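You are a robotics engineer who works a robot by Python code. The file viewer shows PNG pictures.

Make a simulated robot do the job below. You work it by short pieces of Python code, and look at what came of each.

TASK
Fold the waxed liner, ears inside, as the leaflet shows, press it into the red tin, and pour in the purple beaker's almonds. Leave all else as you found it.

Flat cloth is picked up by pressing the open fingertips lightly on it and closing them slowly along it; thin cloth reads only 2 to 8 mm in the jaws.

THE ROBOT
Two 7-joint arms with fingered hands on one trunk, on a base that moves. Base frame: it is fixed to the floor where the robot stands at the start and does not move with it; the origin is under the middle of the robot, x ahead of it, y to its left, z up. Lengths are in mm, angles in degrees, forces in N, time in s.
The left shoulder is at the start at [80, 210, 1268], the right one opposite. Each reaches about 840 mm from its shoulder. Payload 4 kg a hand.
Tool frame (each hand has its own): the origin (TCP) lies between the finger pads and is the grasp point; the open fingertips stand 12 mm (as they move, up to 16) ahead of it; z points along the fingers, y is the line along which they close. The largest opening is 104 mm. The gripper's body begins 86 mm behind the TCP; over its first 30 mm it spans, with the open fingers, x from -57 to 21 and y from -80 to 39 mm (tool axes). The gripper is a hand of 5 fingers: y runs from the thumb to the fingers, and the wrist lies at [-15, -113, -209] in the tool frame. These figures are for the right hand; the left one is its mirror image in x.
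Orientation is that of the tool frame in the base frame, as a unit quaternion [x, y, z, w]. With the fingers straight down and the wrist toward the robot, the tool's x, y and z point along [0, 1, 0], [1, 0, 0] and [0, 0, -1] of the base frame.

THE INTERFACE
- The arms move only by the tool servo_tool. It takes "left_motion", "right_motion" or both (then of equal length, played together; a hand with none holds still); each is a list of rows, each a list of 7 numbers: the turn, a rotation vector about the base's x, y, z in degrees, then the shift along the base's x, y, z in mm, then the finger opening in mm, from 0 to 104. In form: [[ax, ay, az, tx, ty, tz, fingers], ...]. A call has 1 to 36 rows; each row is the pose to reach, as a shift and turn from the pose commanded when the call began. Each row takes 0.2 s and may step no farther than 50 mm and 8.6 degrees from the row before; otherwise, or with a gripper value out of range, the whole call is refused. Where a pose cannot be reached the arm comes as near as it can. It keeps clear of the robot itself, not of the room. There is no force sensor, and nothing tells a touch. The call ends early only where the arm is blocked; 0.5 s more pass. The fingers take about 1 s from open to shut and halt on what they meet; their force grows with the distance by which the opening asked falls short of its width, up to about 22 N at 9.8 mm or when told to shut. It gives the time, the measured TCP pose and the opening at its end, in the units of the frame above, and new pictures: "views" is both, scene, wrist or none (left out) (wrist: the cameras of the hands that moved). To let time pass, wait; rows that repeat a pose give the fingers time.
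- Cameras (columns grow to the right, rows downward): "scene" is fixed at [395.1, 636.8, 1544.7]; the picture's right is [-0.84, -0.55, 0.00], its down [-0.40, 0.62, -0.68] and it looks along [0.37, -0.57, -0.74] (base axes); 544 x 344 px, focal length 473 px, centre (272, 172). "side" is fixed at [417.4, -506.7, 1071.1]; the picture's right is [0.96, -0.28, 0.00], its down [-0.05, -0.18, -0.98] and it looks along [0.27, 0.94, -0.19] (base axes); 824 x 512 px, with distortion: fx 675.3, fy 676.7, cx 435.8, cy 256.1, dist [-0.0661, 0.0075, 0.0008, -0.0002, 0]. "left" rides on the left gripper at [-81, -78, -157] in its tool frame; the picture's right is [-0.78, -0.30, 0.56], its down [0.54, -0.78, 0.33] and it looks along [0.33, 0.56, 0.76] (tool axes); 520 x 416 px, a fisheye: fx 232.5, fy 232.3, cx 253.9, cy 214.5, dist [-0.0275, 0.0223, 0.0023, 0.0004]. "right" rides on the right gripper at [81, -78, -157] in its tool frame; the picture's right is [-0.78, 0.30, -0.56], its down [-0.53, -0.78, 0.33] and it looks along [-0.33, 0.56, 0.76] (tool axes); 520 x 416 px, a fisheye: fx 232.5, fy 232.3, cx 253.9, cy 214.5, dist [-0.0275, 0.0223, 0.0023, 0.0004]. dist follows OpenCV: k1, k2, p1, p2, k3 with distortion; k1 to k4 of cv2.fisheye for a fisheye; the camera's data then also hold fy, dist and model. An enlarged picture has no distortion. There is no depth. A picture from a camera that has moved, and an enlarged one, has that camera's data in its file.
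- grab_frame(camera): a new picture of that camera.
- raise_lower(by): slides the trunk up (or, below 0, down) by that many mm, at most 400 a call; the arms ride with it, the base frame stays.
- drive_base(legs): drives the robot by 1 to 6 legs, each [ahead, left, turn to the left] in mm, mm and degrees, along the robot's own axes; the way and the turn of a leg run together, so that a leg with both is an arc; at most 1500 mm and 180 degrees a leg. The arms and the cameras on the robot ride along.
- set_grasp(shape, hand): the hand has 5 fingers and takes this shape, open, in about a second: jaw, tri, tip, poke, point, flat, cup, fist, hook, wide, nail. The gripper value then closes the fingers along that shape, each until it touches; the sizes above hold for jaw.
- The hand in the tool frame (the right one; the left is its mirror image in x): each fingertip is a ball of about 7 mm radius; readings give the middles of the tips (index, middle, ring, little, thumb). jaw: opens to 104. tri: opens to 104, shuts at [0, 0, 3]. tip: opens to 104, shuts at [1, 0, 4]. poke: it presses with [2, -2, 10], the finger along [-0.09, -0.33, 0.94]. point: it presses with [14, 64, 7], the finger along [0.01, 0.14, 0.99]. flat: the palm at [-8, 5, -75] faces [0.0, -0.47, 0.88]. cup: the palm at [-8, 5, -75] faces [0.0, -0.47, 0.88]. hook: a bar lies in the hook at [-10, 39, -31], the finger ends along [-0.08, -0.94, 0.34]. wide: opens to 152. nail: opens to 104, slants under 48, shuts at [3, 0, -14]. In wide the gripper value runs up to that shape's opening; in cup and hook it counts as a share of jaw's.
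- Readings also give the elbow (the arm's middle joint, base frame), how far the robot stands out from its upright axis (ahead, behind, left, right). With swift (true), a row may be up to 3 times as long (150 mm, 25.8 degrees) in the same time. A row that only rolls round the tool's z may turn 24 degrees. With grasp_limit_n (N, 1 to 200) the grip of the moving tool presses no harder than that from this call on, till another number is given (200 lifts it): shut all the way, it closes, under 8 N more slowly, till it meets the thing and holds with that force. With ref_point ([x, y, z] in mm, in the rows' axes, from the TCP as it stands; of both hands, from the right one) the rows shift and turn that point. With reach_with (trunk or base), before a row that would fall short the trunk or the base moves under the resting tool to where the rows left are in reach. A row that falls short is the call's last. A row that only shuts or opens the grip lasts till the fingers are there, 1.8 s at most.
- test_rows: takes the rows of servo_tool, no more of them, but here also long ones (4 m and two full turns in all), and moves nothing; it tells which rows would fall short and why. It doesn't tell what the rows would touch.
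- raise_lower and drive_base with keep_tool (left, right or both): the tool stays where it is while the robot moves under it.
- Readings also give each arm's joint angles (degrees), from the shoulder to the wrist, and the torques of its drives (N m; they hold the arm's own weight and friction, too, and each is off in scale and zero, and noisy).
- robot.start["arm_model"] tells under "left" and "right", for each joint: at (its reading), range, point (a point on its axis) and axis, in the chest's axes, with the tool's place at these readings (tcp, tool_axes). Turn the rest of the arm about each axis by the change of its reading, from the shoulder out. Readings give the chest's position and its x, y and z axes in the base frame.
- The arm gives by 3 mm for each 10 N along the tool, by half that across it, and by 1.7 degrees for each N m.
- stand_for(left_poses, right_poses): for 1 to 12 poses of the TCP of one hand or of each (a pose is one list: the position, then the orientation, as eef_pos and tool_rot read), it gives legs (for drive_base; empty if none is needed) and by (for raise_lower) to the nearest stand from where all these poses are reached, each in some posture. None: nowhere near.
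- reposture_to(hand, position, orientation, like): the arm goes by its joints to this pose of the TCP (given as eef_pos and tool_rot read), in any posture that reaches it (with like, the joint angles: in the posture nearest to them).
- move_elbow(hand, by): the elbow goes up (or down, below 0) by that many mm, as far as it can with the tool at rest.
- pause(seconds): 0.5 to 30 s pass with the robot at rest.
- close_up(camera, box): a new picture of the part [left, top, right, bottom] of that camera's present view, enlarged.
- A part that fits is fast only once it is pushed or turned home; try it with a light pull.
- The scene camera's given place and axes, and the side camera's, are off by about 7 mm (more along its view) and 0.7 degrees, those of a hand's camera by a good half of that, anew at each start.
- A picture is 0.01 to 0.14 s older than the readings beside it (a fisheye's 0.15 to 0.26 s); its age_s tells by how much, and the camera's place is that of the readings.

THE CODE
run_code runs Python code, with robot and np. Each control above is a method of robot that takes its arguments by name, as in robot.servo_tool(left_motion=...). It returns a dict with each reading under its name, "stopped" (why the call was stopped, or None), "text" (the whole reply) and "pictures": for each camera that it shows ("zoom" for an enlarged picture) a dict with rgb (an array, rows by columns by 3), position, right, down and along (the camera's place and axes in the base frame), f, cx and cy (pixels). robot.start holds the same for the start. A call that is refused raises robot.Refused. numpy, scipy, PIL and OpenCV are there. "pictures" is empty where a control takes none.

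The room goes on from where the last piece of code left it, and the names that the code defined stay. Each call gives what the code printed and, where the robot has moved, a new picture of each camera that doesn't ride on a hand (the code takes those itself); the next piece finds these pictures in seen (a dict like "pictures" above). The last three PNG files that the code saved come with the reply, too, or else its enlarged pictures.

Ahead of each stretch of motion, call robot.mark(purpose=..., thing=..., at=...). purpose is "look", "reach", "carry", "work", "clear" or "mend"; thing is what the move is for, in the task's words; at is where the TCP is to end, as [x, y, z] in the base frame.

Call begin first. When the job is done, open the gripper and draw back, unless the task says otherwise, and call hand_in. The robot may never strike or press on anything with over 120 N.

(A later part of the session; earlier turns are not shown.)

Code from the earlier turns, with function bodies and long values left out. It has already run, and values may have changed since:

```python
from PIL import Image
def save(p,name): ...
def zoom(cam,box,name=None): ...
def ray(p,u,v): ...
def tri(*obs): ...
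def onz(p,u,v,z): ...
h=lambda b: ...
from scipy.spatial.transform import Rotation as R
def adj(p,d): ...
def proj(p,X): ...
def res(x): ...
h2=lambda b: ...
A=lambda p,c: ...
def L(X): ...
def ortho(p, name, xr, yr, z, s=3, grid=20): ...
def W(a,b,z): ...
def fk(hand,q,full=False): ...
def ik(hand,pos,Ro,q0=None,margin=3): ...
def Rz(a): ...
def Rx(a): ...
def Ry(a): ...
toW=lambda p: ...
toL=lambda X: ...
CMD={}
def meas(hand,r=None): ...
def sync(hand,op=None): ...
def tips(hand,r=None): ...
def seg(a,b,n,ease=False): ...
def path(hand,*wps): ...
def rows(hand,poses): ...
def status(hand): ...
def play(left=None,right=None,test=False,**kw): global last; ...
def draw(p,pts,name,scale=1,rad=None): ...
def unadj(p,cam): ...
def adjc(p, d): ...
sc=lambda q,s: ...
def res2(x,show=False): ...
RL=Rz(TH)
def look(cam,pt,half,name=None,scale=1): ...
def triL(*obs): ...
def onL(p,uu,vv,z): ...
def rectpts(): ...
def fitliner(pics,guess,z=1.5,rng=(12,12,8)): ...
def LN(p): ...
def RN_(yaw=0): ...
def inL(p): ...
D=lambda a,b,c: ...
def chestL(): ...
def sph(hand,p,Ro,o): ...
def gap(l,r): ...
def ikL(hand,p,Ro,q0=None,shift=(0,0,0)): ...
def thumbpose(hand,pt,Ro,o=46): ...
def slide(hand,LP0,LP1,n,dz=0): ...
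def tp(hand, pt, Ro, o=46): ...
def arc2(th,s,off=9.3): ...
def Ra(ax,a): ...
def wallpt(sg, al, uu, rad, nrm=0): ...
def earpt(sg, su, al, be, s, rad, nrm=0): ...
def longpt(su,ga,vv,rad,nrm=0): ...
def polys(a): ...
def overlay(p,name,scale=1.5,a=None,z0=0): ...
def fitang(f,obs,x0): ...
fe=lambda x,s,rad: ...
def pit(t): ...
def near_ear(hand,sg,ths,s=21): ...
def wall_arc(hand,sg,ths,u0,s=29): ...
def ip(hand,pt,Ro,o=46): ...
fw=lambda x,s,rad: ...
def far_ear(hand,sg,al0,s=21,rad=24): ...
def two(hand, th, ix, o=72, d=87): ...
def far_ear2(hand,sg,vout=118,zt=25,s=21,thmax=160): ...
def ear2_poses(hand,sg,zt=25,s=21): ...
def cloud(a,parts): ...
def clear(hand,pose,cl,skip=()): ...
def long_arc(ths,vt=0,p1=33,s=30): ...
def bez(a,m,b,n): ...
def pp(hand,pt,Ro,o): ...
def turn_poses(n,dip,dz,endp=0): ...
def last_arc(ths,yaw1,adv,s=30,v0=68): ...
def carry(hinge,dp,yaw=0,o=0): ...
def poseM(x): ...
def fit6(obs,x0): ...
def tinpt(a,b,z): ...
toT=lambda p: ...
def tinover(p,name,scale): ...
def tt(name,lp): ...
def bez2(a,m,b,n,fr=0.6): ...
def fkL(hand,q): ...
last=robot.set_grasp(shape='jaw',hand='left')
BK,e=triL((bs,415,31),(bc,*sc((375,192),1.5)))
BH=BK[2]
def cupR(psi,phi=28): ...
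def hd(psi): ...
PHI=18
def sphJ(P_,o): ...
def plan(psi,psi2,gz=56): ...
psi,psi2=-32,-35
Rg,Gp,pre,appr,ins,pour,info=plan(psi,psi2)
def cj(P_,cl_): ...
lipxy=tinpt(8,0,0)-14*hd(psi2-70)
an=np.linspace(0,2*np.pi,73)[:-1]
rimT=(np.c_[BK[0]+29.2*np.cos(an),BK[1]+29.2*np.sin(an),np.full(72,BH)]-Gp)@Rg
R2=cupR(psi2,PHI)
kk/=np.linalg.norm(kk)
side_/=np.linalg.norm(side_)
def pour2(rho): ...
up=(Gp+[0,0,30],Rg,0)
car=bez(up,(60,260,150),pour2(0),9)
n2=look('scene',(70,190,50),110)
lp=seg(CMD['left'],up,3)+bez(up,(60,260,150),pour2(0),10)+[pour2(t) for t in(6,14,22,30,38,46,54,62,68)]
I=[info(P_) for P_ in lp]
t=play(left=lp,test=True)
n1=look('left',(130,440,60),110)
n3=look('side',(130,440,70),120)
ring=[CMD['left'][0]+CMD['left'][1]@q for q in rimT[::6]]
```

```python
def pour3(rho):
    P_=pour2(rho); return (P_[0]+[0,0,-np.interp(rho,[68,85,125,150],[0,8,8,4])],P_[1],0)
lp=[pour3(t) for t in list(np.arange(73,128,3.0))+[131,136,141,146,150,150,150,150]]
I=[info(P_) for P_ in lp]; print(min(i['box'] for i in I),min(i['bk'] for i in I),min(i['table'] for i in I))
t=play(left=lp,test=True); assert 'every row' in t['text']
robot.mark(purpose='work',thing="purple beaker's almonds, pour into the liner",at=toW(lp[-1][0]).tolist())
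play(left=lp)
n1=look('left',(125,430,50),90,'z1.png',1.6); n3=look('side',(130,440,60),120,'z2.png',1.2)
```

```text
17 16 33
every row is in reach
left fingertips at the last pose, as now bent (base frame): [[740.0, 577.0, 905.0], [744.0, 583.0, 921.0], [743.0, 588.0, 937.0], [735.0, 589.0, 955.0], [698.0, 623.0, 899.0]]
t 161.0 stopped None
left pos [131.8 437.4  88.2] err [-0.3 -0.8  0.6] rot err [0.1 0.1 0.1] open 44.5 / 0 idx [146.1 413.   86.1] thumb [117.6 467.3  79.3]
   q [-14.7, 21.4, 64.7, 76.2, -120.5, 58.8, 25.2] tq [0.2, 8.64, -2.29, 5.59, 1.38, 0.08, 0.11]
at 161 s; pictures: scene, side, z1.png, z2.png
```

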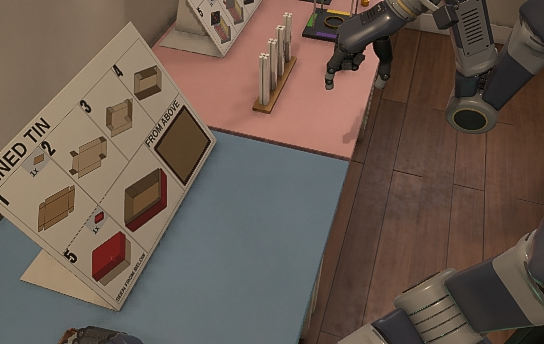

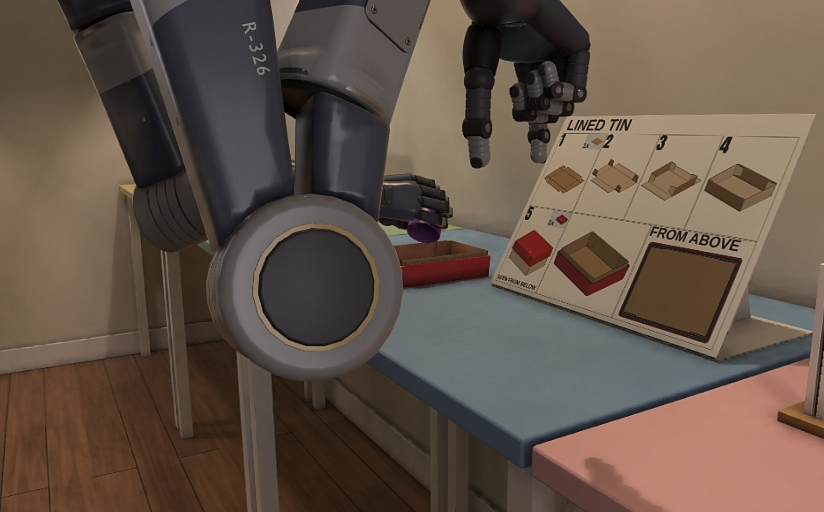

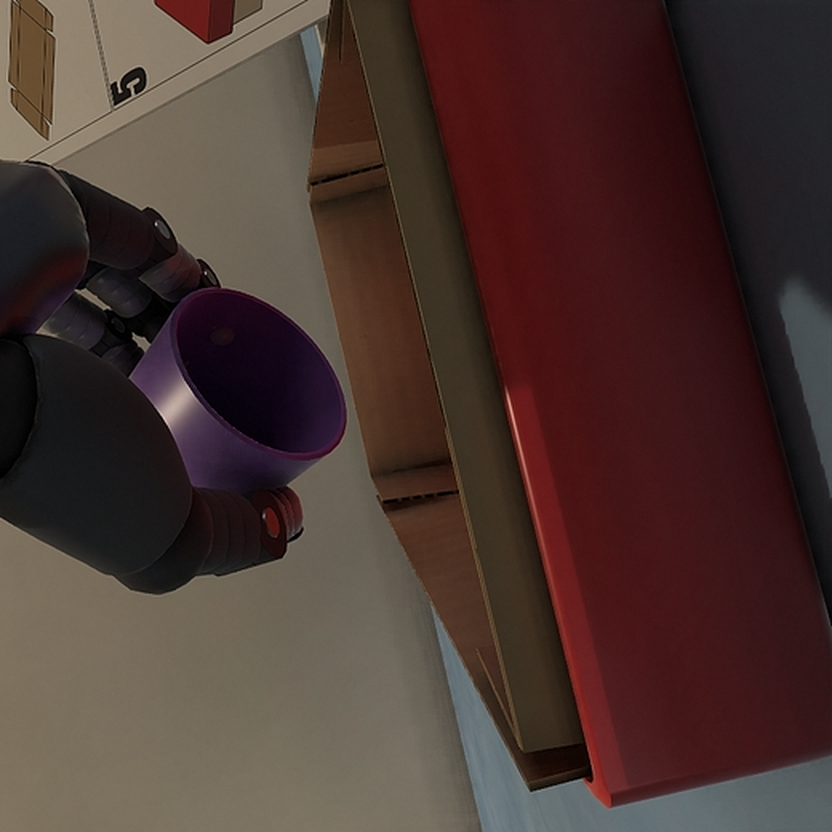

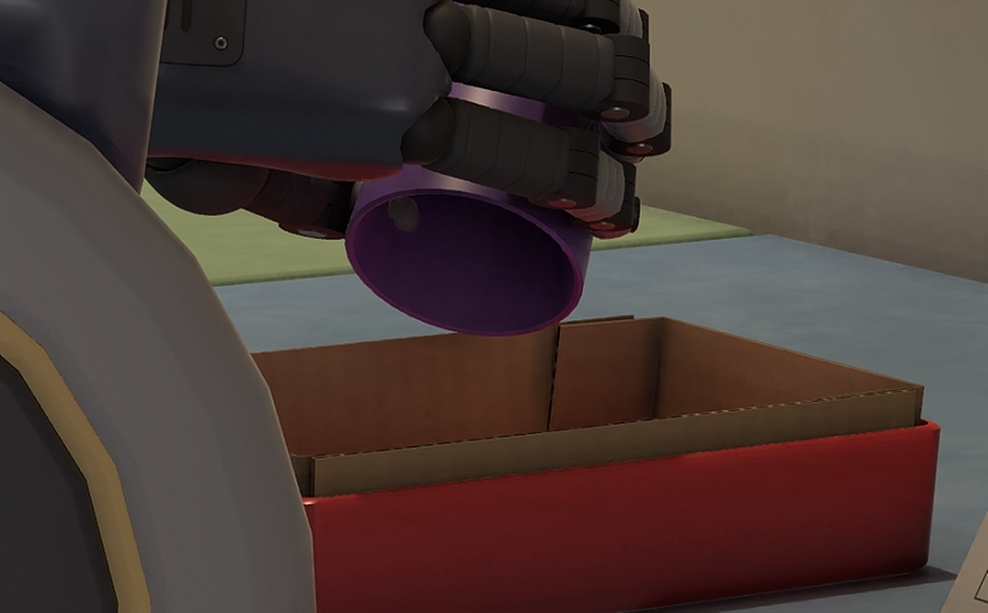

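```python
lp=[pour2(t) for t in(145,137,129,121,113,105,97,89,81,76)]
robot.mark(purpose='carry',thing='purple beaker back to its place',at=toW(Gp).tolist())
play(left=lp)
def bright(p,name,scale,g=0.55):
    im=np.array(Image.fromarray(p['rgb']).resize((int(p['rgb'].shape[1]*scale),int(p['rgb'].shape[0]*scale)),Image.LANCZOS)); Image.fromarray((255*(im/255.)**g).astype(np.uint8)).save(name)
n1=look('left',(115,428,20),80); bright(n1,'z1.png',1.7,0.75); n3=look('side',(135,450,100),65); bright(n3,'z2.png',1.1)
```

```text
t 163.4 stopped None
left pos [143.8 468.4 100.9] err [-0.9 -0.1  0.4] rot err [-0.   0.   0.3] open 44.5 / 0 idx [164.3 463.2 119.7] thumb [123.6 464.8  73.4]
   q [-9.8, 32.2, 76.9, 69.0, -119.8, 58.5, 84.1] tq [-0.42, 9.7, -3.31, 5.12, 1.38, 0.28, -0.02]
at 163 s; pictures: scene, side, z1.png, z2.png
```

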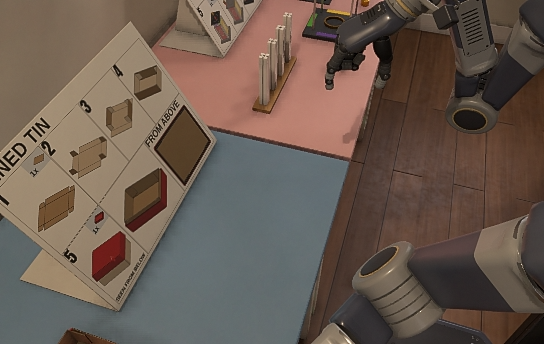

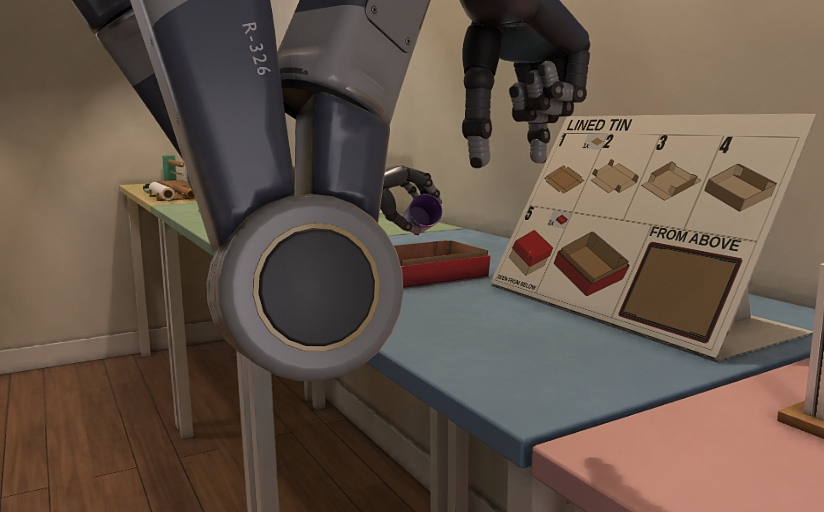

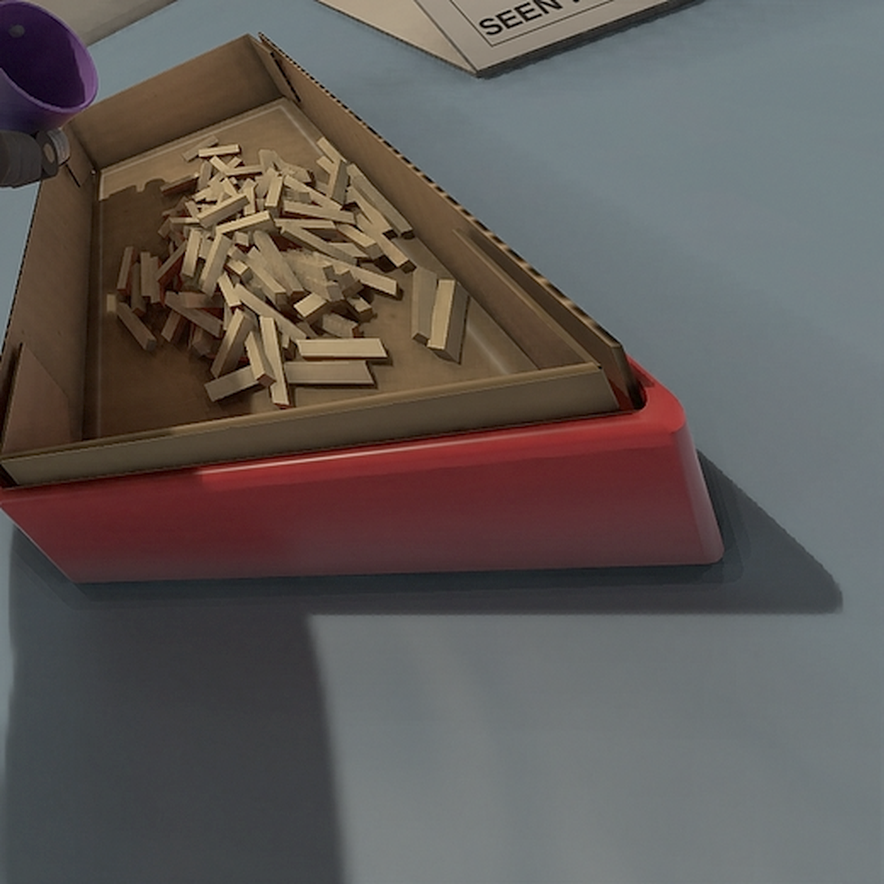

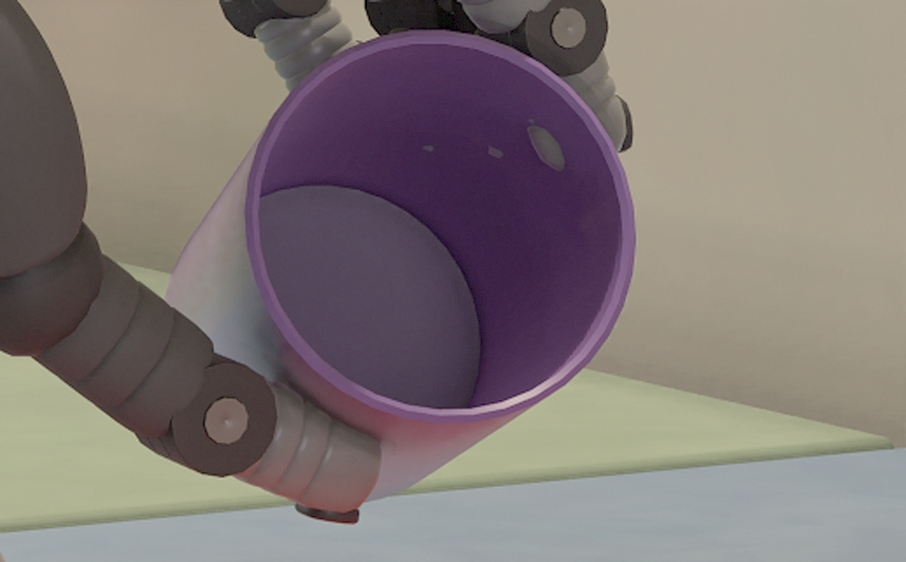

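```python
pr2=robot.grab_frame(camera='right')['pictures']['right']; print(proj(pr2,toW((135,450,100)))); save(pr2,'z1.png')
try:
    n=look('right',(135,450,90),110); bright(n,'z2.png',1.8)
except Exception as e: print(e)
```

```text
[[136.5  19.2]]
at 163 s; pictures: z1.png, z2.png
```

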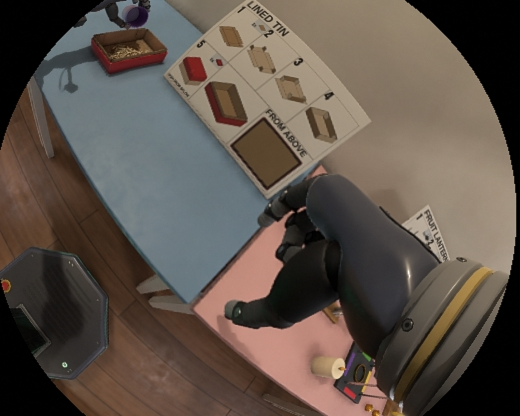

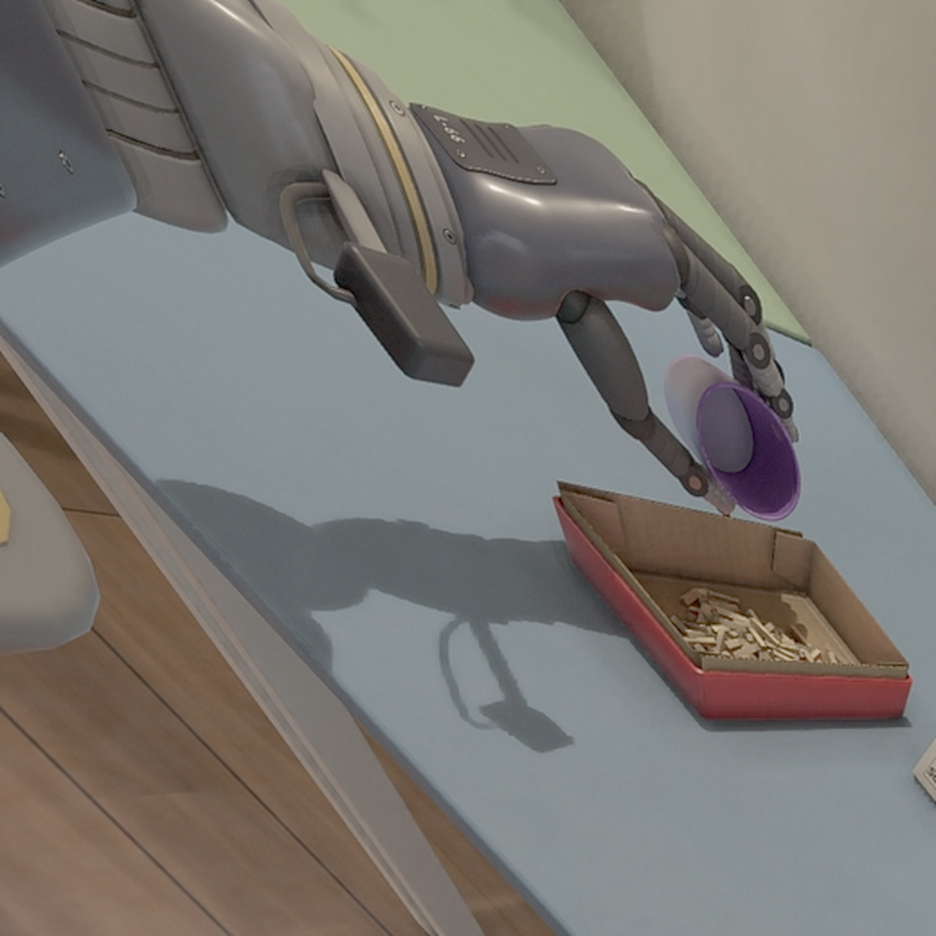

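```python
c=CMD['left']
ab=(Gp+[2,1,10],Rg,0)
lp=bez2(c,(95,300,190),(Gp+[2,1,38],Rg,0),14,0.85); lp+=seg(lp[-1],ab,3)
I=[info(P_) for P_ in lp]; print([(i['box'],i['bk'],i['leaf']) for i in I]); assert min(min(i['box'],i['bk']) for i in I)>10
t=play(left=lp+[(Gp,Rg,0),pre],test=True); assert 'every row' in t['text']
play(left=lp)
n2=look('scene',(80,187,55),90,'z2.png',1.5); n3=look('side',(80,187,48),95,'z3.png',1.2)
```

```text
[(47, 20, 159), (65, 30, 147), (57, 52, 134), (56, 59, 124), (66, 42, 118), (83, 40, 112), (85, 53, 107), (78, 63, 102), (77, 73, 101), (75, 89, 99), (73, 109, 96), (79, 128, 92), (88, 141, 88), (95, 151, 85), (93, 150, 81), (92, 150, 76), (92, 150, 72)]
every row is in reach
left fingertips at the last pose, as now bent (base frame): [[687.0, 386.0, 902.0], [682.0, 389.0, 885.0], [673.0, 391.0, 871.0], [656.0, 391.0, 860.0], [666.0, 328.0, 897.0]]
t 167.2 stopped None
left pos [ 85.  185.4  64.9] err [-2.4 -0.9 -1.1] rot err [-0.   0.  -0.1] open 44.1 / 0.0 idx [104.  205.8  69.8] thumb [ 69.7 154.7  65.7]
   q [-75.5, 52.2, 129.3, 83.7, -107.0, 32.8, 126.0] tq [-0.32, 8.16, -4.93, 4.04, 0.5, 1.09, 0.02]
at 167 s; pictures: scene, side, z2.png, z3.png
```

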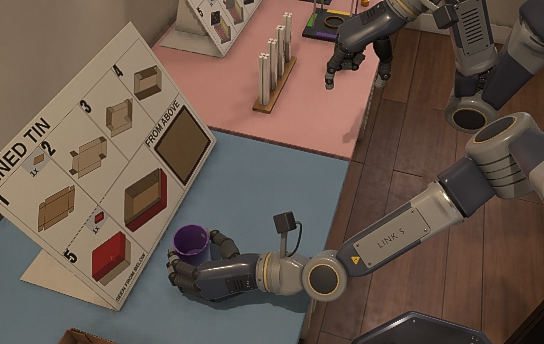

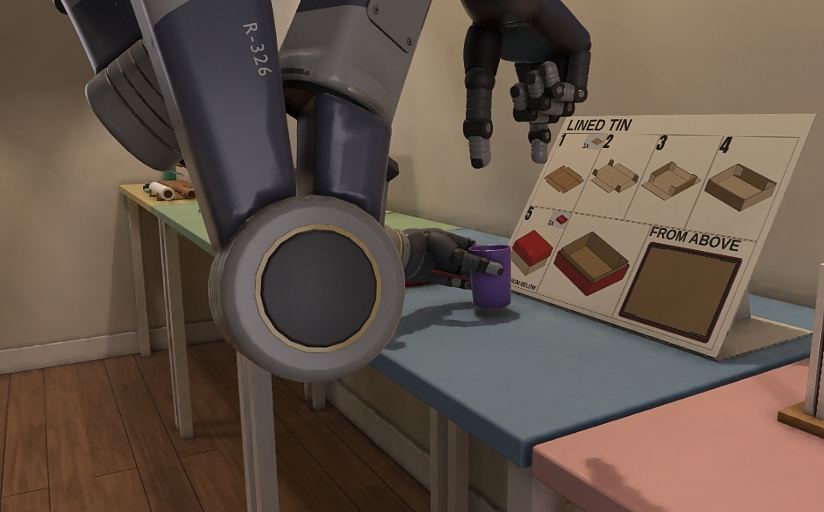

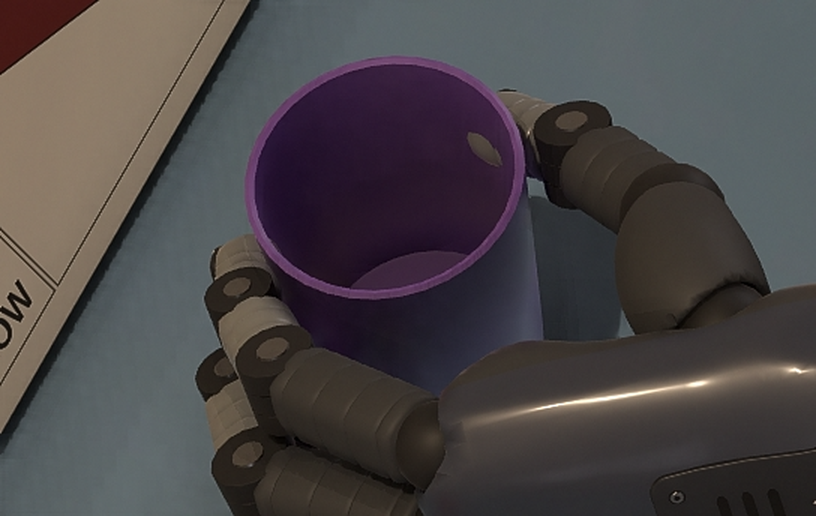

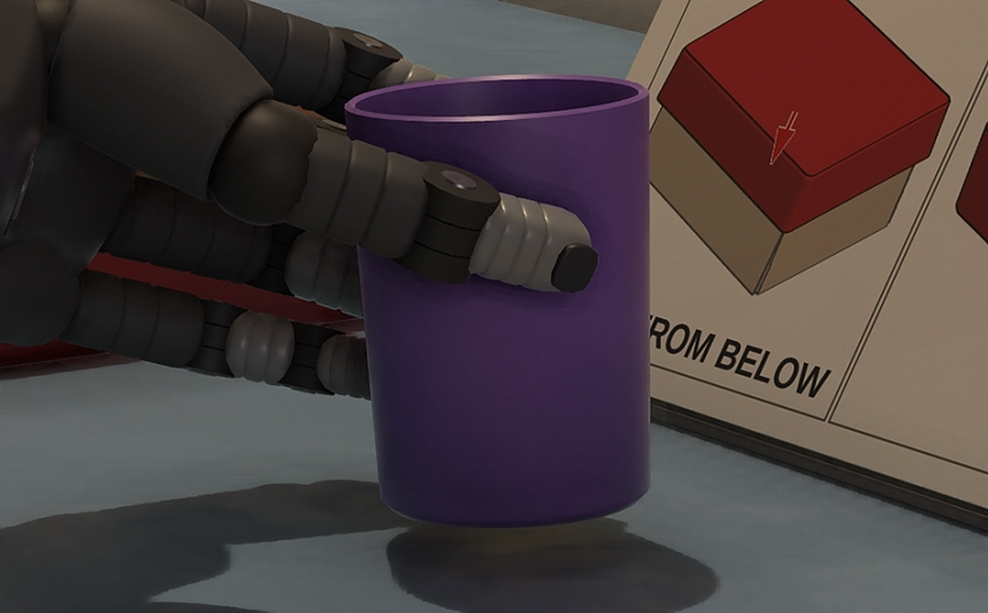

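```python
import inspect
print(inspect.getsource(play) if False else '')
print(CMD['left'][0], CMD['left'][2], Gp, pre[0], pre[2])
try:
    rows = path('left',(Gp+np.array([2,1,0.5]),Rg,0,3))
    print(len(rows))
    t = play(left=rows,test=True)
    print(t['text'][:600])
except Exception as e:
    print('err',repr(e))
look('side',(83,187,40),90,'z1.png',1)
```

```text
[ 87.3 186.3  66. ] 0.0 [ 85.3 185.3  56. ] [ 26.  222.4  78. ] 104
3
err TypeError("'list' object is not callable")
at 167 s; pictures: z1.png
```

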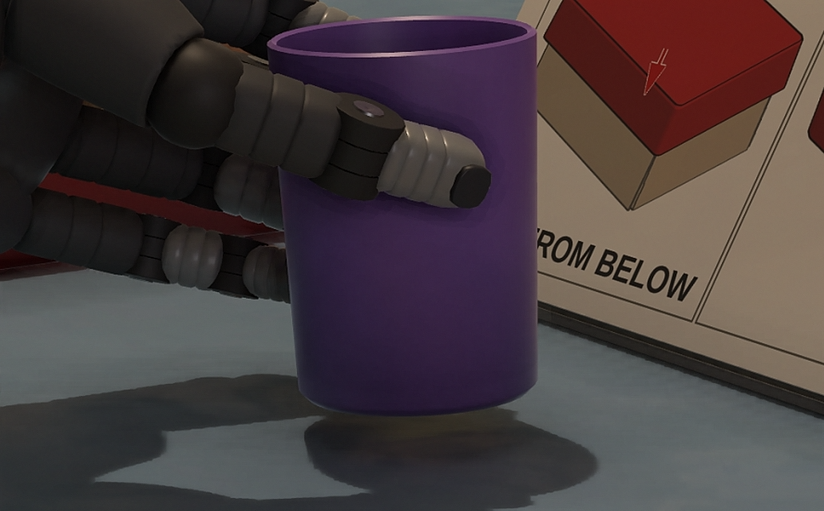

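```python
import traceback
for n in ['play','path','seg','toW','toL','look','hd','bez','rows_of']:
    print(n, type(globals().get(n)))
try:
    t = play(left=rows,test=True)
except Exception:
    print(traceback.format_exc())
print(type(rows), type(rows[0]), rows[0])
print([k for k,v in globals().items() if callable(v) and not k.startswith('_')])
```

```text
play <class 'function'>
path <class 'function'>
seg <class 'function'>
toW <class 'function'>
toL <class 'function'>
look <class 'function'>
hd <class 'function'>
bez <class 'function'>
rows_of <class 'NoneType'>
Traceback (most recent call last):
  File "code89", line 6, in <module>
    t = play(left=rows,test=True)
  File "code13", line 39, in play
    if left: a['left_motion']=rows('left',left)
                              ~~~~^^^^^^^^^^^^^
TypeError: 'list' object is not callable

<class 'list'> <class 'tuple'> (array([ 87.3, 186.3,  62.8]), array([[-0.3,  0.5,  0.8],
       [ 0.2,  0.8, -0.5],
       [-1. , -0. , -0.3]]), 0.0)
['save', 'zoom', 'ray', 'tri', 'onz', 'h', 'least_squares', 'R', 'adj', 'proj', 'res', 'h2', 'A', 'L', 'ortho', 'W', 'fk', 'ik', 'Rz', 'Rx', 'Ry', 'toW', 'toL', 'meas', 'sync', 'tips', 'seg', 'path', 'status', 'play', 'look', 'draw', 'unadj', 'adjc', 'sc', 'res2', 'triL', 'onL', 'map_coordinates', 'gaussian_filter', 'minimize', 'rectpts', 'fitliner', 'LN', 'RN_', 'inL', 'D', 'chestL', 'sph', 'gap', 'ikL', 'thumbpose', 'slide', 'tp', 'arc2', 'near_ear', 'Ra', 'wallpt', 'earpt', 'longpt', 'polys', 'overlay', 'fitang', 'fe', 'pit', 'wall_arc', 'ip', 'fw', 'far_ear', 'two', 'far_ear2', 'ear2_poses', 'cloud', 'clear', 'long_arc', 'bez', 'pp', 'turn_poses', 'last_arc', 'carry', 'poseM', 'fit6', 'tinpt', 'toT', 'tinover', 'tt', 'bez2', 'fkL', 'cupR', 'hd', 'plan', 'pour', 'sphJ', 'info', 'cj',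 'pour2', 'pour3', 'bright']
at 167 s; pictures: none, as the robot has not moved
```

```python
def rows(hand,poses):
    p0,R0,_=CMD[hand]
    return [list(map(float,np.r_[np.degrees(RL@R.from_matrix(Ro@R0.T).as_rotvec()),RL@(np.array(p)-p0),np.clip(o,0,152)])) for p,Ro,o in poses]
dn = path('left',(Gp+np.array([2,1,0.5]),Rg,0,3,True))
t = play(left=dn,test=True)
if 'every row' in t['text']:
    robot.mark(purpose='carry',thing='purple beaker',at=toW(dn[-1][0]).tolist())
    play(left=dn)
    look('side',(83,187,40),90,'z1.png',1)
    look('right',(83,187,30),90,'z2.png',1.5)
```

```text
every row is in reach
left fingertips at the last pose, as now bent (base frame): [[755.0, 367.0, 880.0], [750.0, 370.0, 863.0], [742.0, 372.0, 849.0], [725.0, 372.0, 838.0], [735.0, 309.0, 876.0]]
t 168.1 stopped None
left pos [ 85.4 185.8  56.7] err [-2.  -0.5  0.2] rot err [ 0.1 -0.  -0.3] open 44.1 / 0.0 idx [104.5 206.2  61.6] thumb [ 70.1 155.2  57.4]
   q [-75.0, 51.3, 129.4, 81.7, -104.8, 33.1, 123.7] tq [-0.08, 7.51, -4.16, 3.1, 0.42, 0.89, -0.07]
at 168 s; pictures: scene, side, z1.png, z2.png
```

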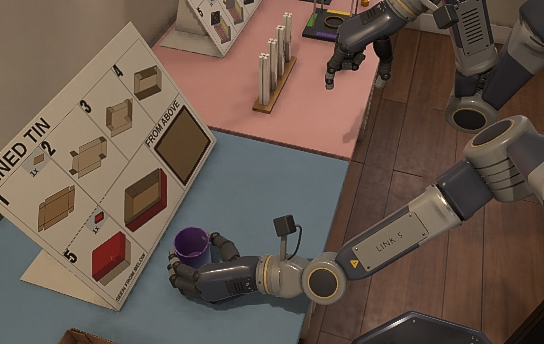

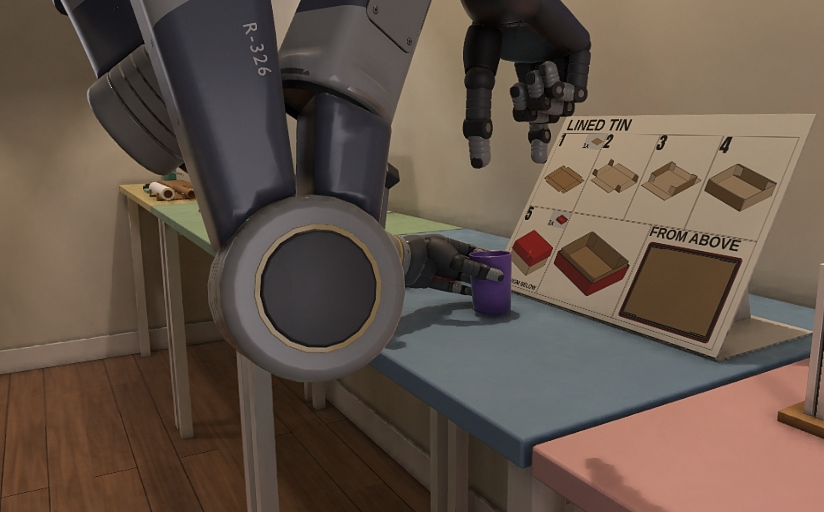

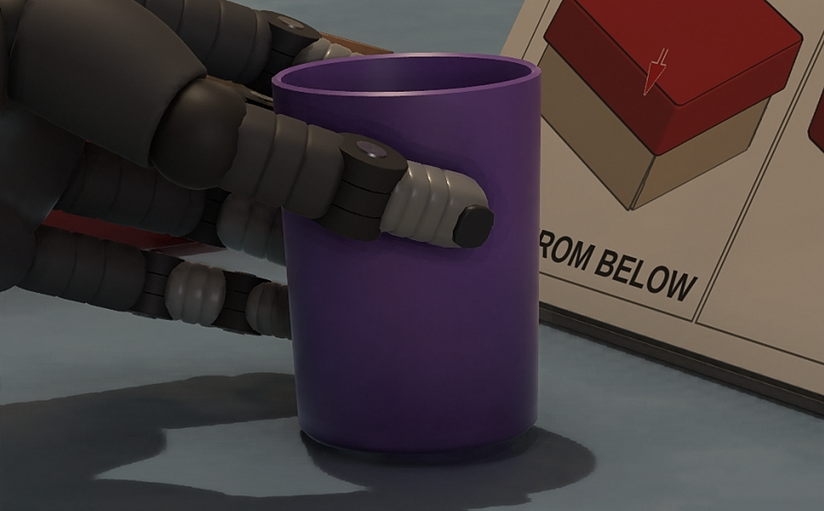

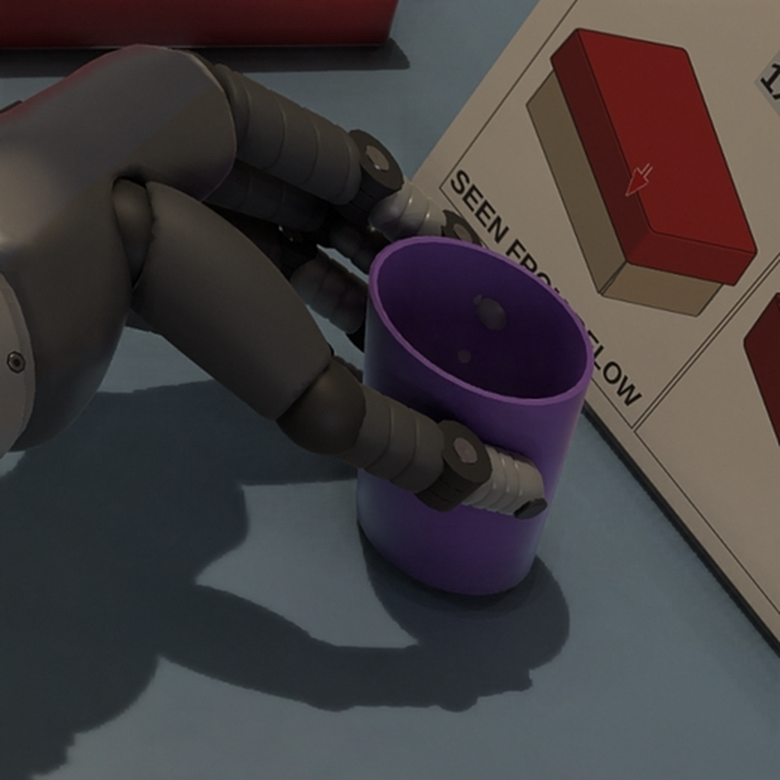

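```python
c=CMD['left']
p0=np.array([85.5,185.8,56.5])
far=(pre[0]-45*hd(psi)+np.array([0,0,60]),Rg,104)
out=[(p0,Rg,75.0),(p0,Rg,104.0),(p0,Rg,104.0)]
out+=seg((p0,Rg,104.0),pre,4)
out+=seg(pre,far,3)
for o in out: print(o[0],o[2])
t=play(left=out,test=True)
print(hd(psi))
```

```text
[ 85.5 185.8  56.5] 75.0
[ 85.5 185.8  56.5] 104.0
[ 85.5 185.8  56.5] 104.0
[ 70.6 195.   61.9] 104.0
[ 55.7 204.1  67.2] 104.0
[ 40.9 213.3  72.6] 104.0
[ 26.  222.4  78. ] 104.0
[ 13.3 230.4  98. ] 104.0
[  0.5 238.3 118. ] 104.0
[-12.2 246.3 138. ] 104.0
every row is in reach
left fingertips at the last pose, as now bent (base frame): [[644.0, 399.0, 962.0], [638.0, 402.0, 945.0], [630.0, 404.0, 931.0], [613.0, 404.0, 920.0], [623.0, 341.0, 957.0]]
[ 0.8 -0.5  0. ]
at 168 s; pictures: scene, side
```

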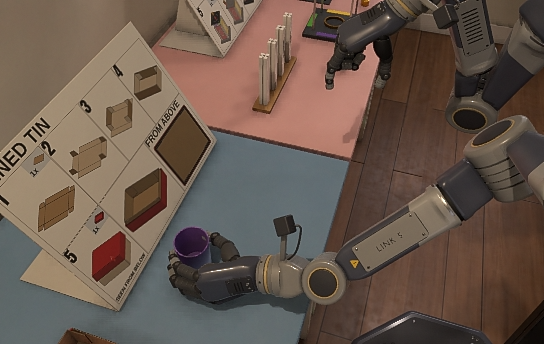

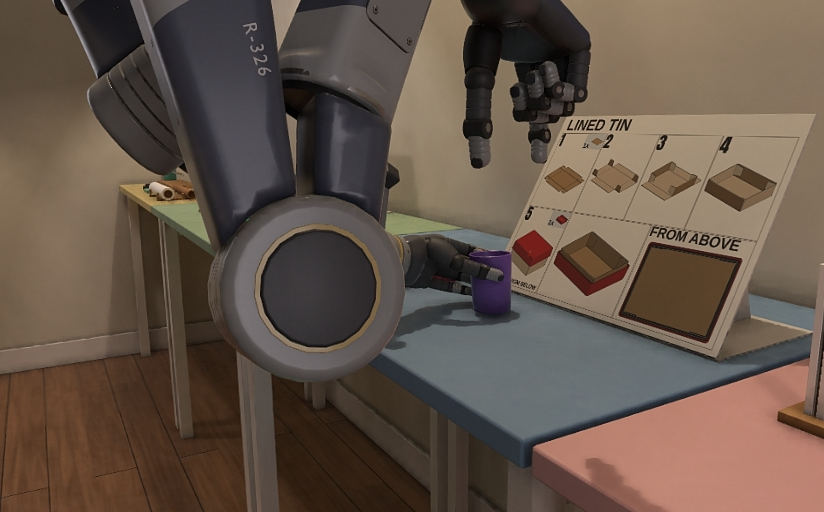

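```python
robot.mark(purpose='clear',thing='purple beaker',at=toW(out[-1][0]).tolist())
play(left=out)
look('side',(83,187,40),90,'z1.png',1)
look('right',(123,428,25),130,'z2.png',1.5)
look('scene',(83,187,30),130,'z3.png',1.5)
```

```text
t 175.9 stopped None
left pos [-11.5 245.4 140.4] err [ 0.7 -0.8  2.4] rot err [ 0.   0.  -0.2] open 95.0 / 104.0 idx [ 23.8 293.2 146.2] thumb [-42.6 195.2 139.5]
   q [-89.3, 55.9, 143.9, 112.8, -119.2, 45.6, 149.8] tq [0.34, 5.5, -4.06, 4.65, 0.86, 0.5, -0.02]
at 178 s; pictures: scene, side, z1.png, z2.png, z3.png
```

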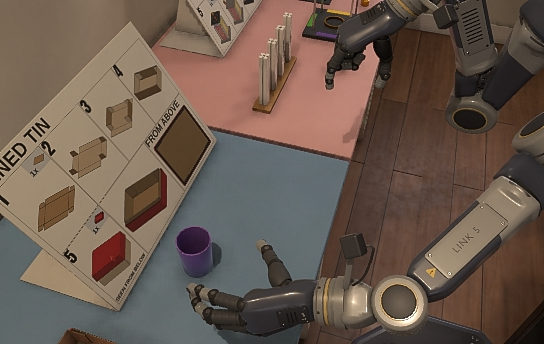

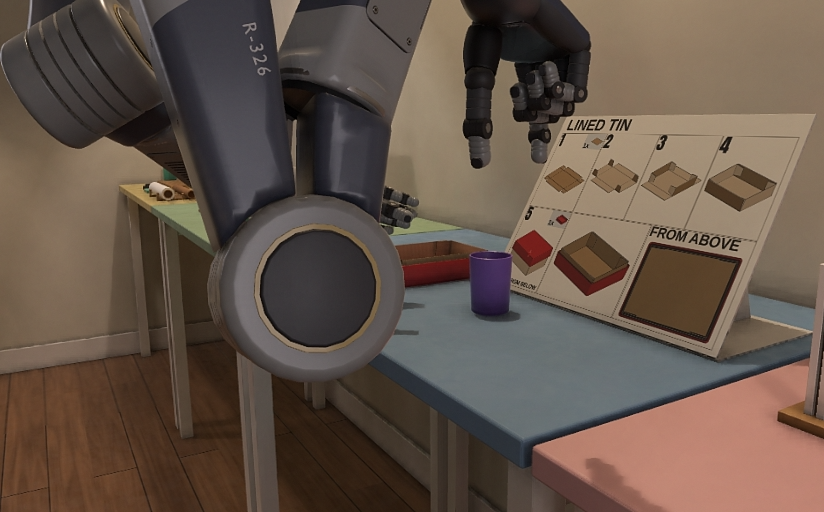

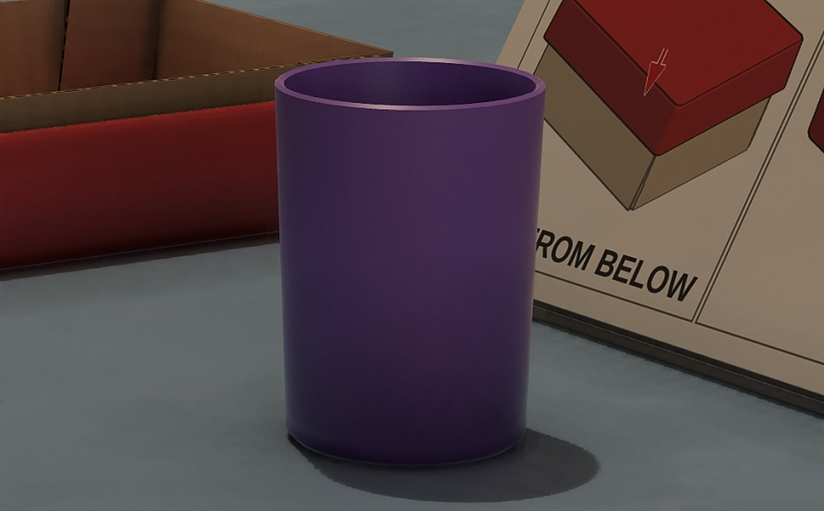

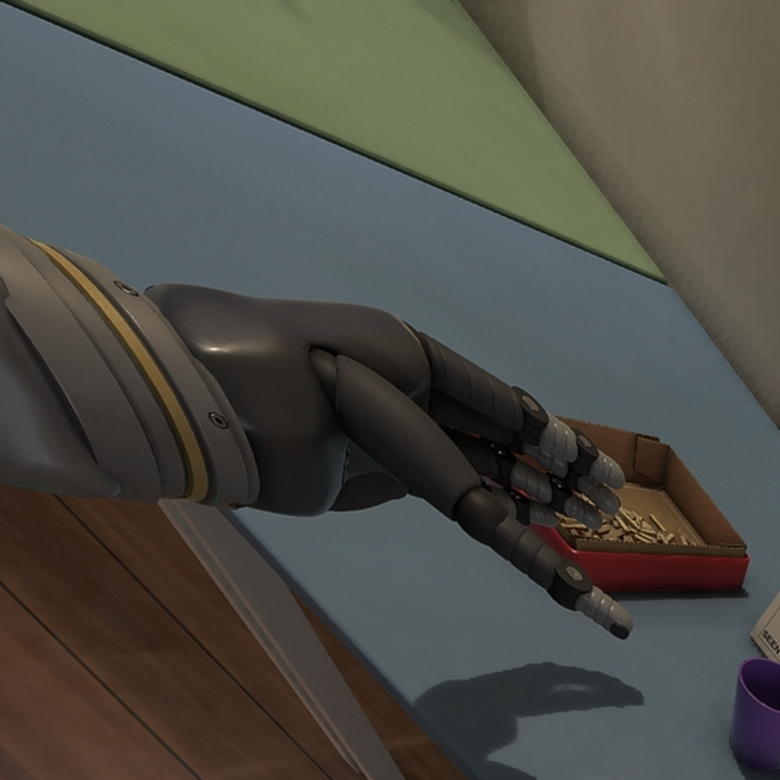

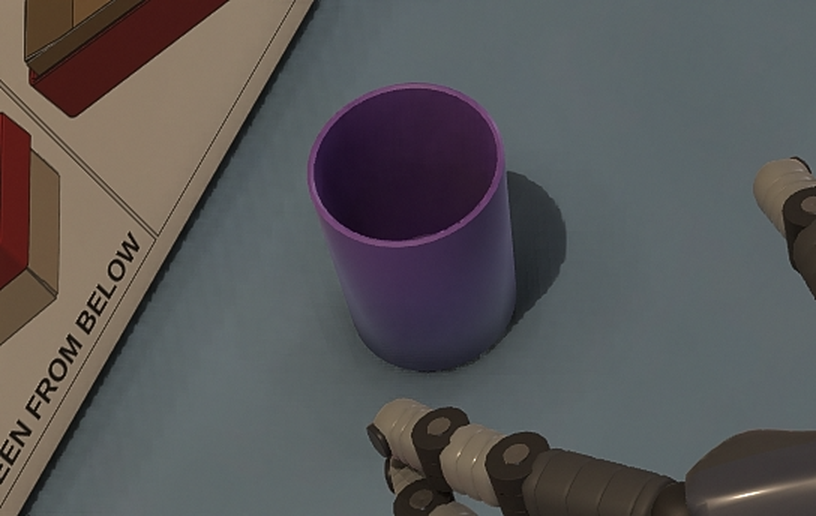

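```python
print(last['text'][:1500])
pl=robot.grab_frame(camera='left')['pictures']['left']
Image.fromarray(pl['rgb']).resize((1040,832),Image.LANCZOS).save('z1.png')
look('right',(135,428,20),75,'z2.png',1.8)
look('side',(123,428,30),120,'z3.png',1)
```

```text
time_s: 175.9
left_eef_pos: [631.3, 373.8, 959.4]
left_tool_rot: [0.12, 0.8, -0.087, 0.581]
left_opening: 95.0
left_shape: jaw
left_fingertips: [[-6.9, 59.2, 2.4], [11.2, 58.5, 4.1], [28.1, 59.8, 0.9], [42.4, 56.5, -18.4], [0.7, -59.0, 0.7]]
left_joint angles: [-89.3, 55.9, 143.9, 112.8, -119.2, 45.6, 149.8]
left_joint torques: [0.34, 5.5, -4.06, 4.65, 0.86, 0.5, -0.02]
left_elbow: [307.8, 59.5, 1114.2]
right_eef_pos: [629.0, 4.0, 1048.7]
right_tool_rot: [0.461, 0.887, 0.0, -0.001]
right_opening: 72.7
right_shape: nail
right_fingertips: [[0.6, 42.9, 4.2], [-9.1, -4.6, -47.3], [-25.3, -6.9, -55.0], [-35.5, -7.6, -62.3], [-0.3, -44.0, 3.4]]
right_joint angles: [38.9, 22.8, -34.5, 136.3, 29.5, -115.5, -0.8]
right_joint torques: [0.0, 5.47, 1.17, 2.61, 0.07, 0.78, 0.0]
right_elbow: [442.7, -148.3, 988.0]
left joints allow a turn about the tool's z of: [20.0, -30.0]
trunk travel left (down, up): [-643.0, 197.0]
robot x, y, heading: [231.3, 88.1, 14.6]
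stands out: [506.0, 270.0, 284.0, 340.0]
chest position: [231.4, 86.6, 1267.5]
chest axes: [[0.9687, 0.2483, -0.0015], [-0.2483, 0.9687, 0.0007], [0.0016, -0.0003, 1.0]]
at 181 s; pictures: z1.png, z2.png, z3.png
```

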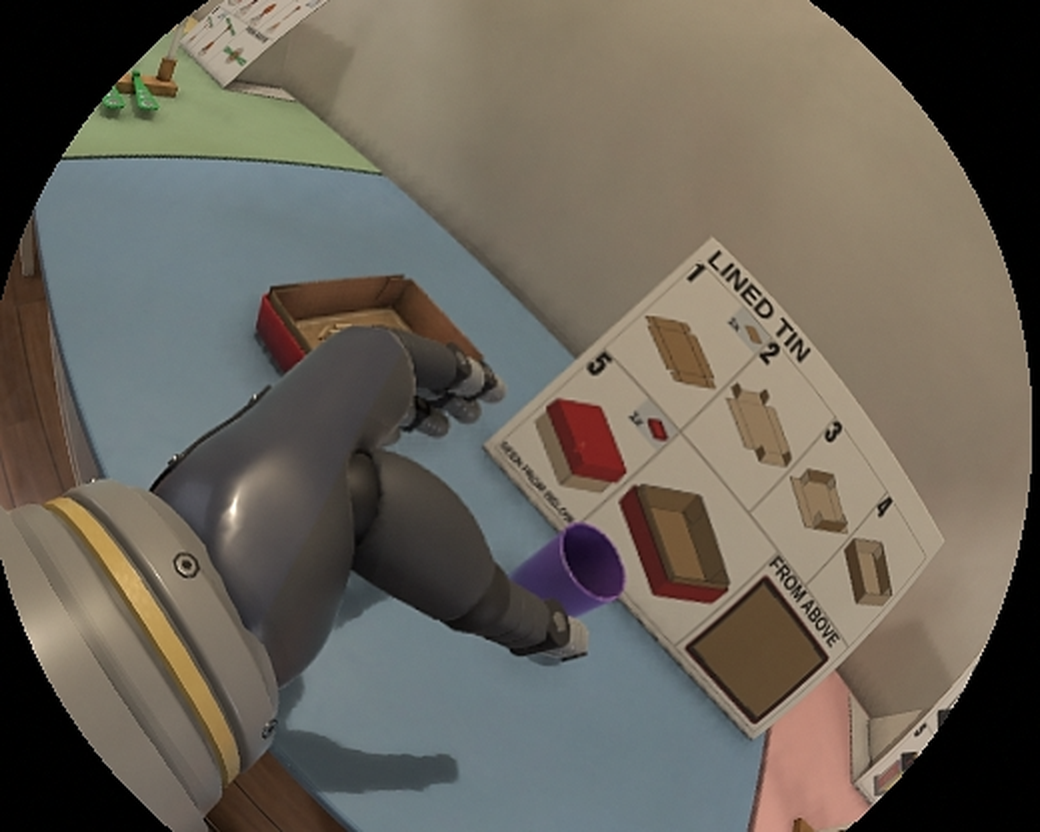

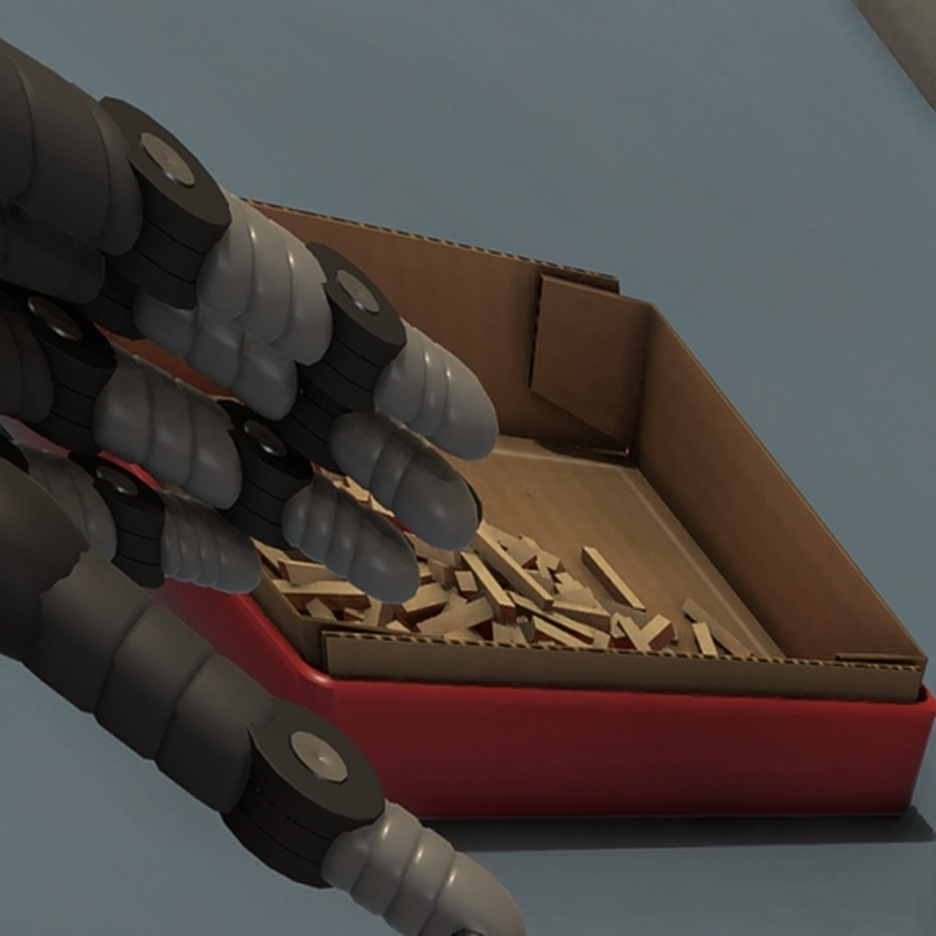

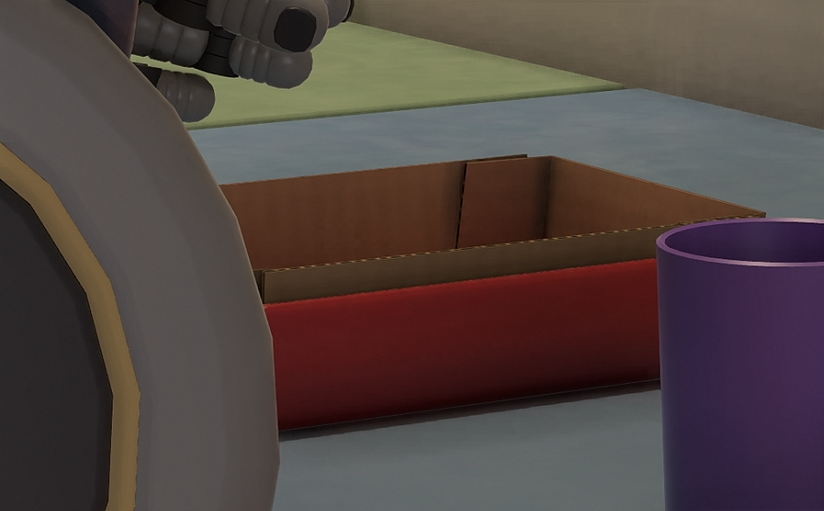

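Request:
hand_in()

```text
Handed in.
```

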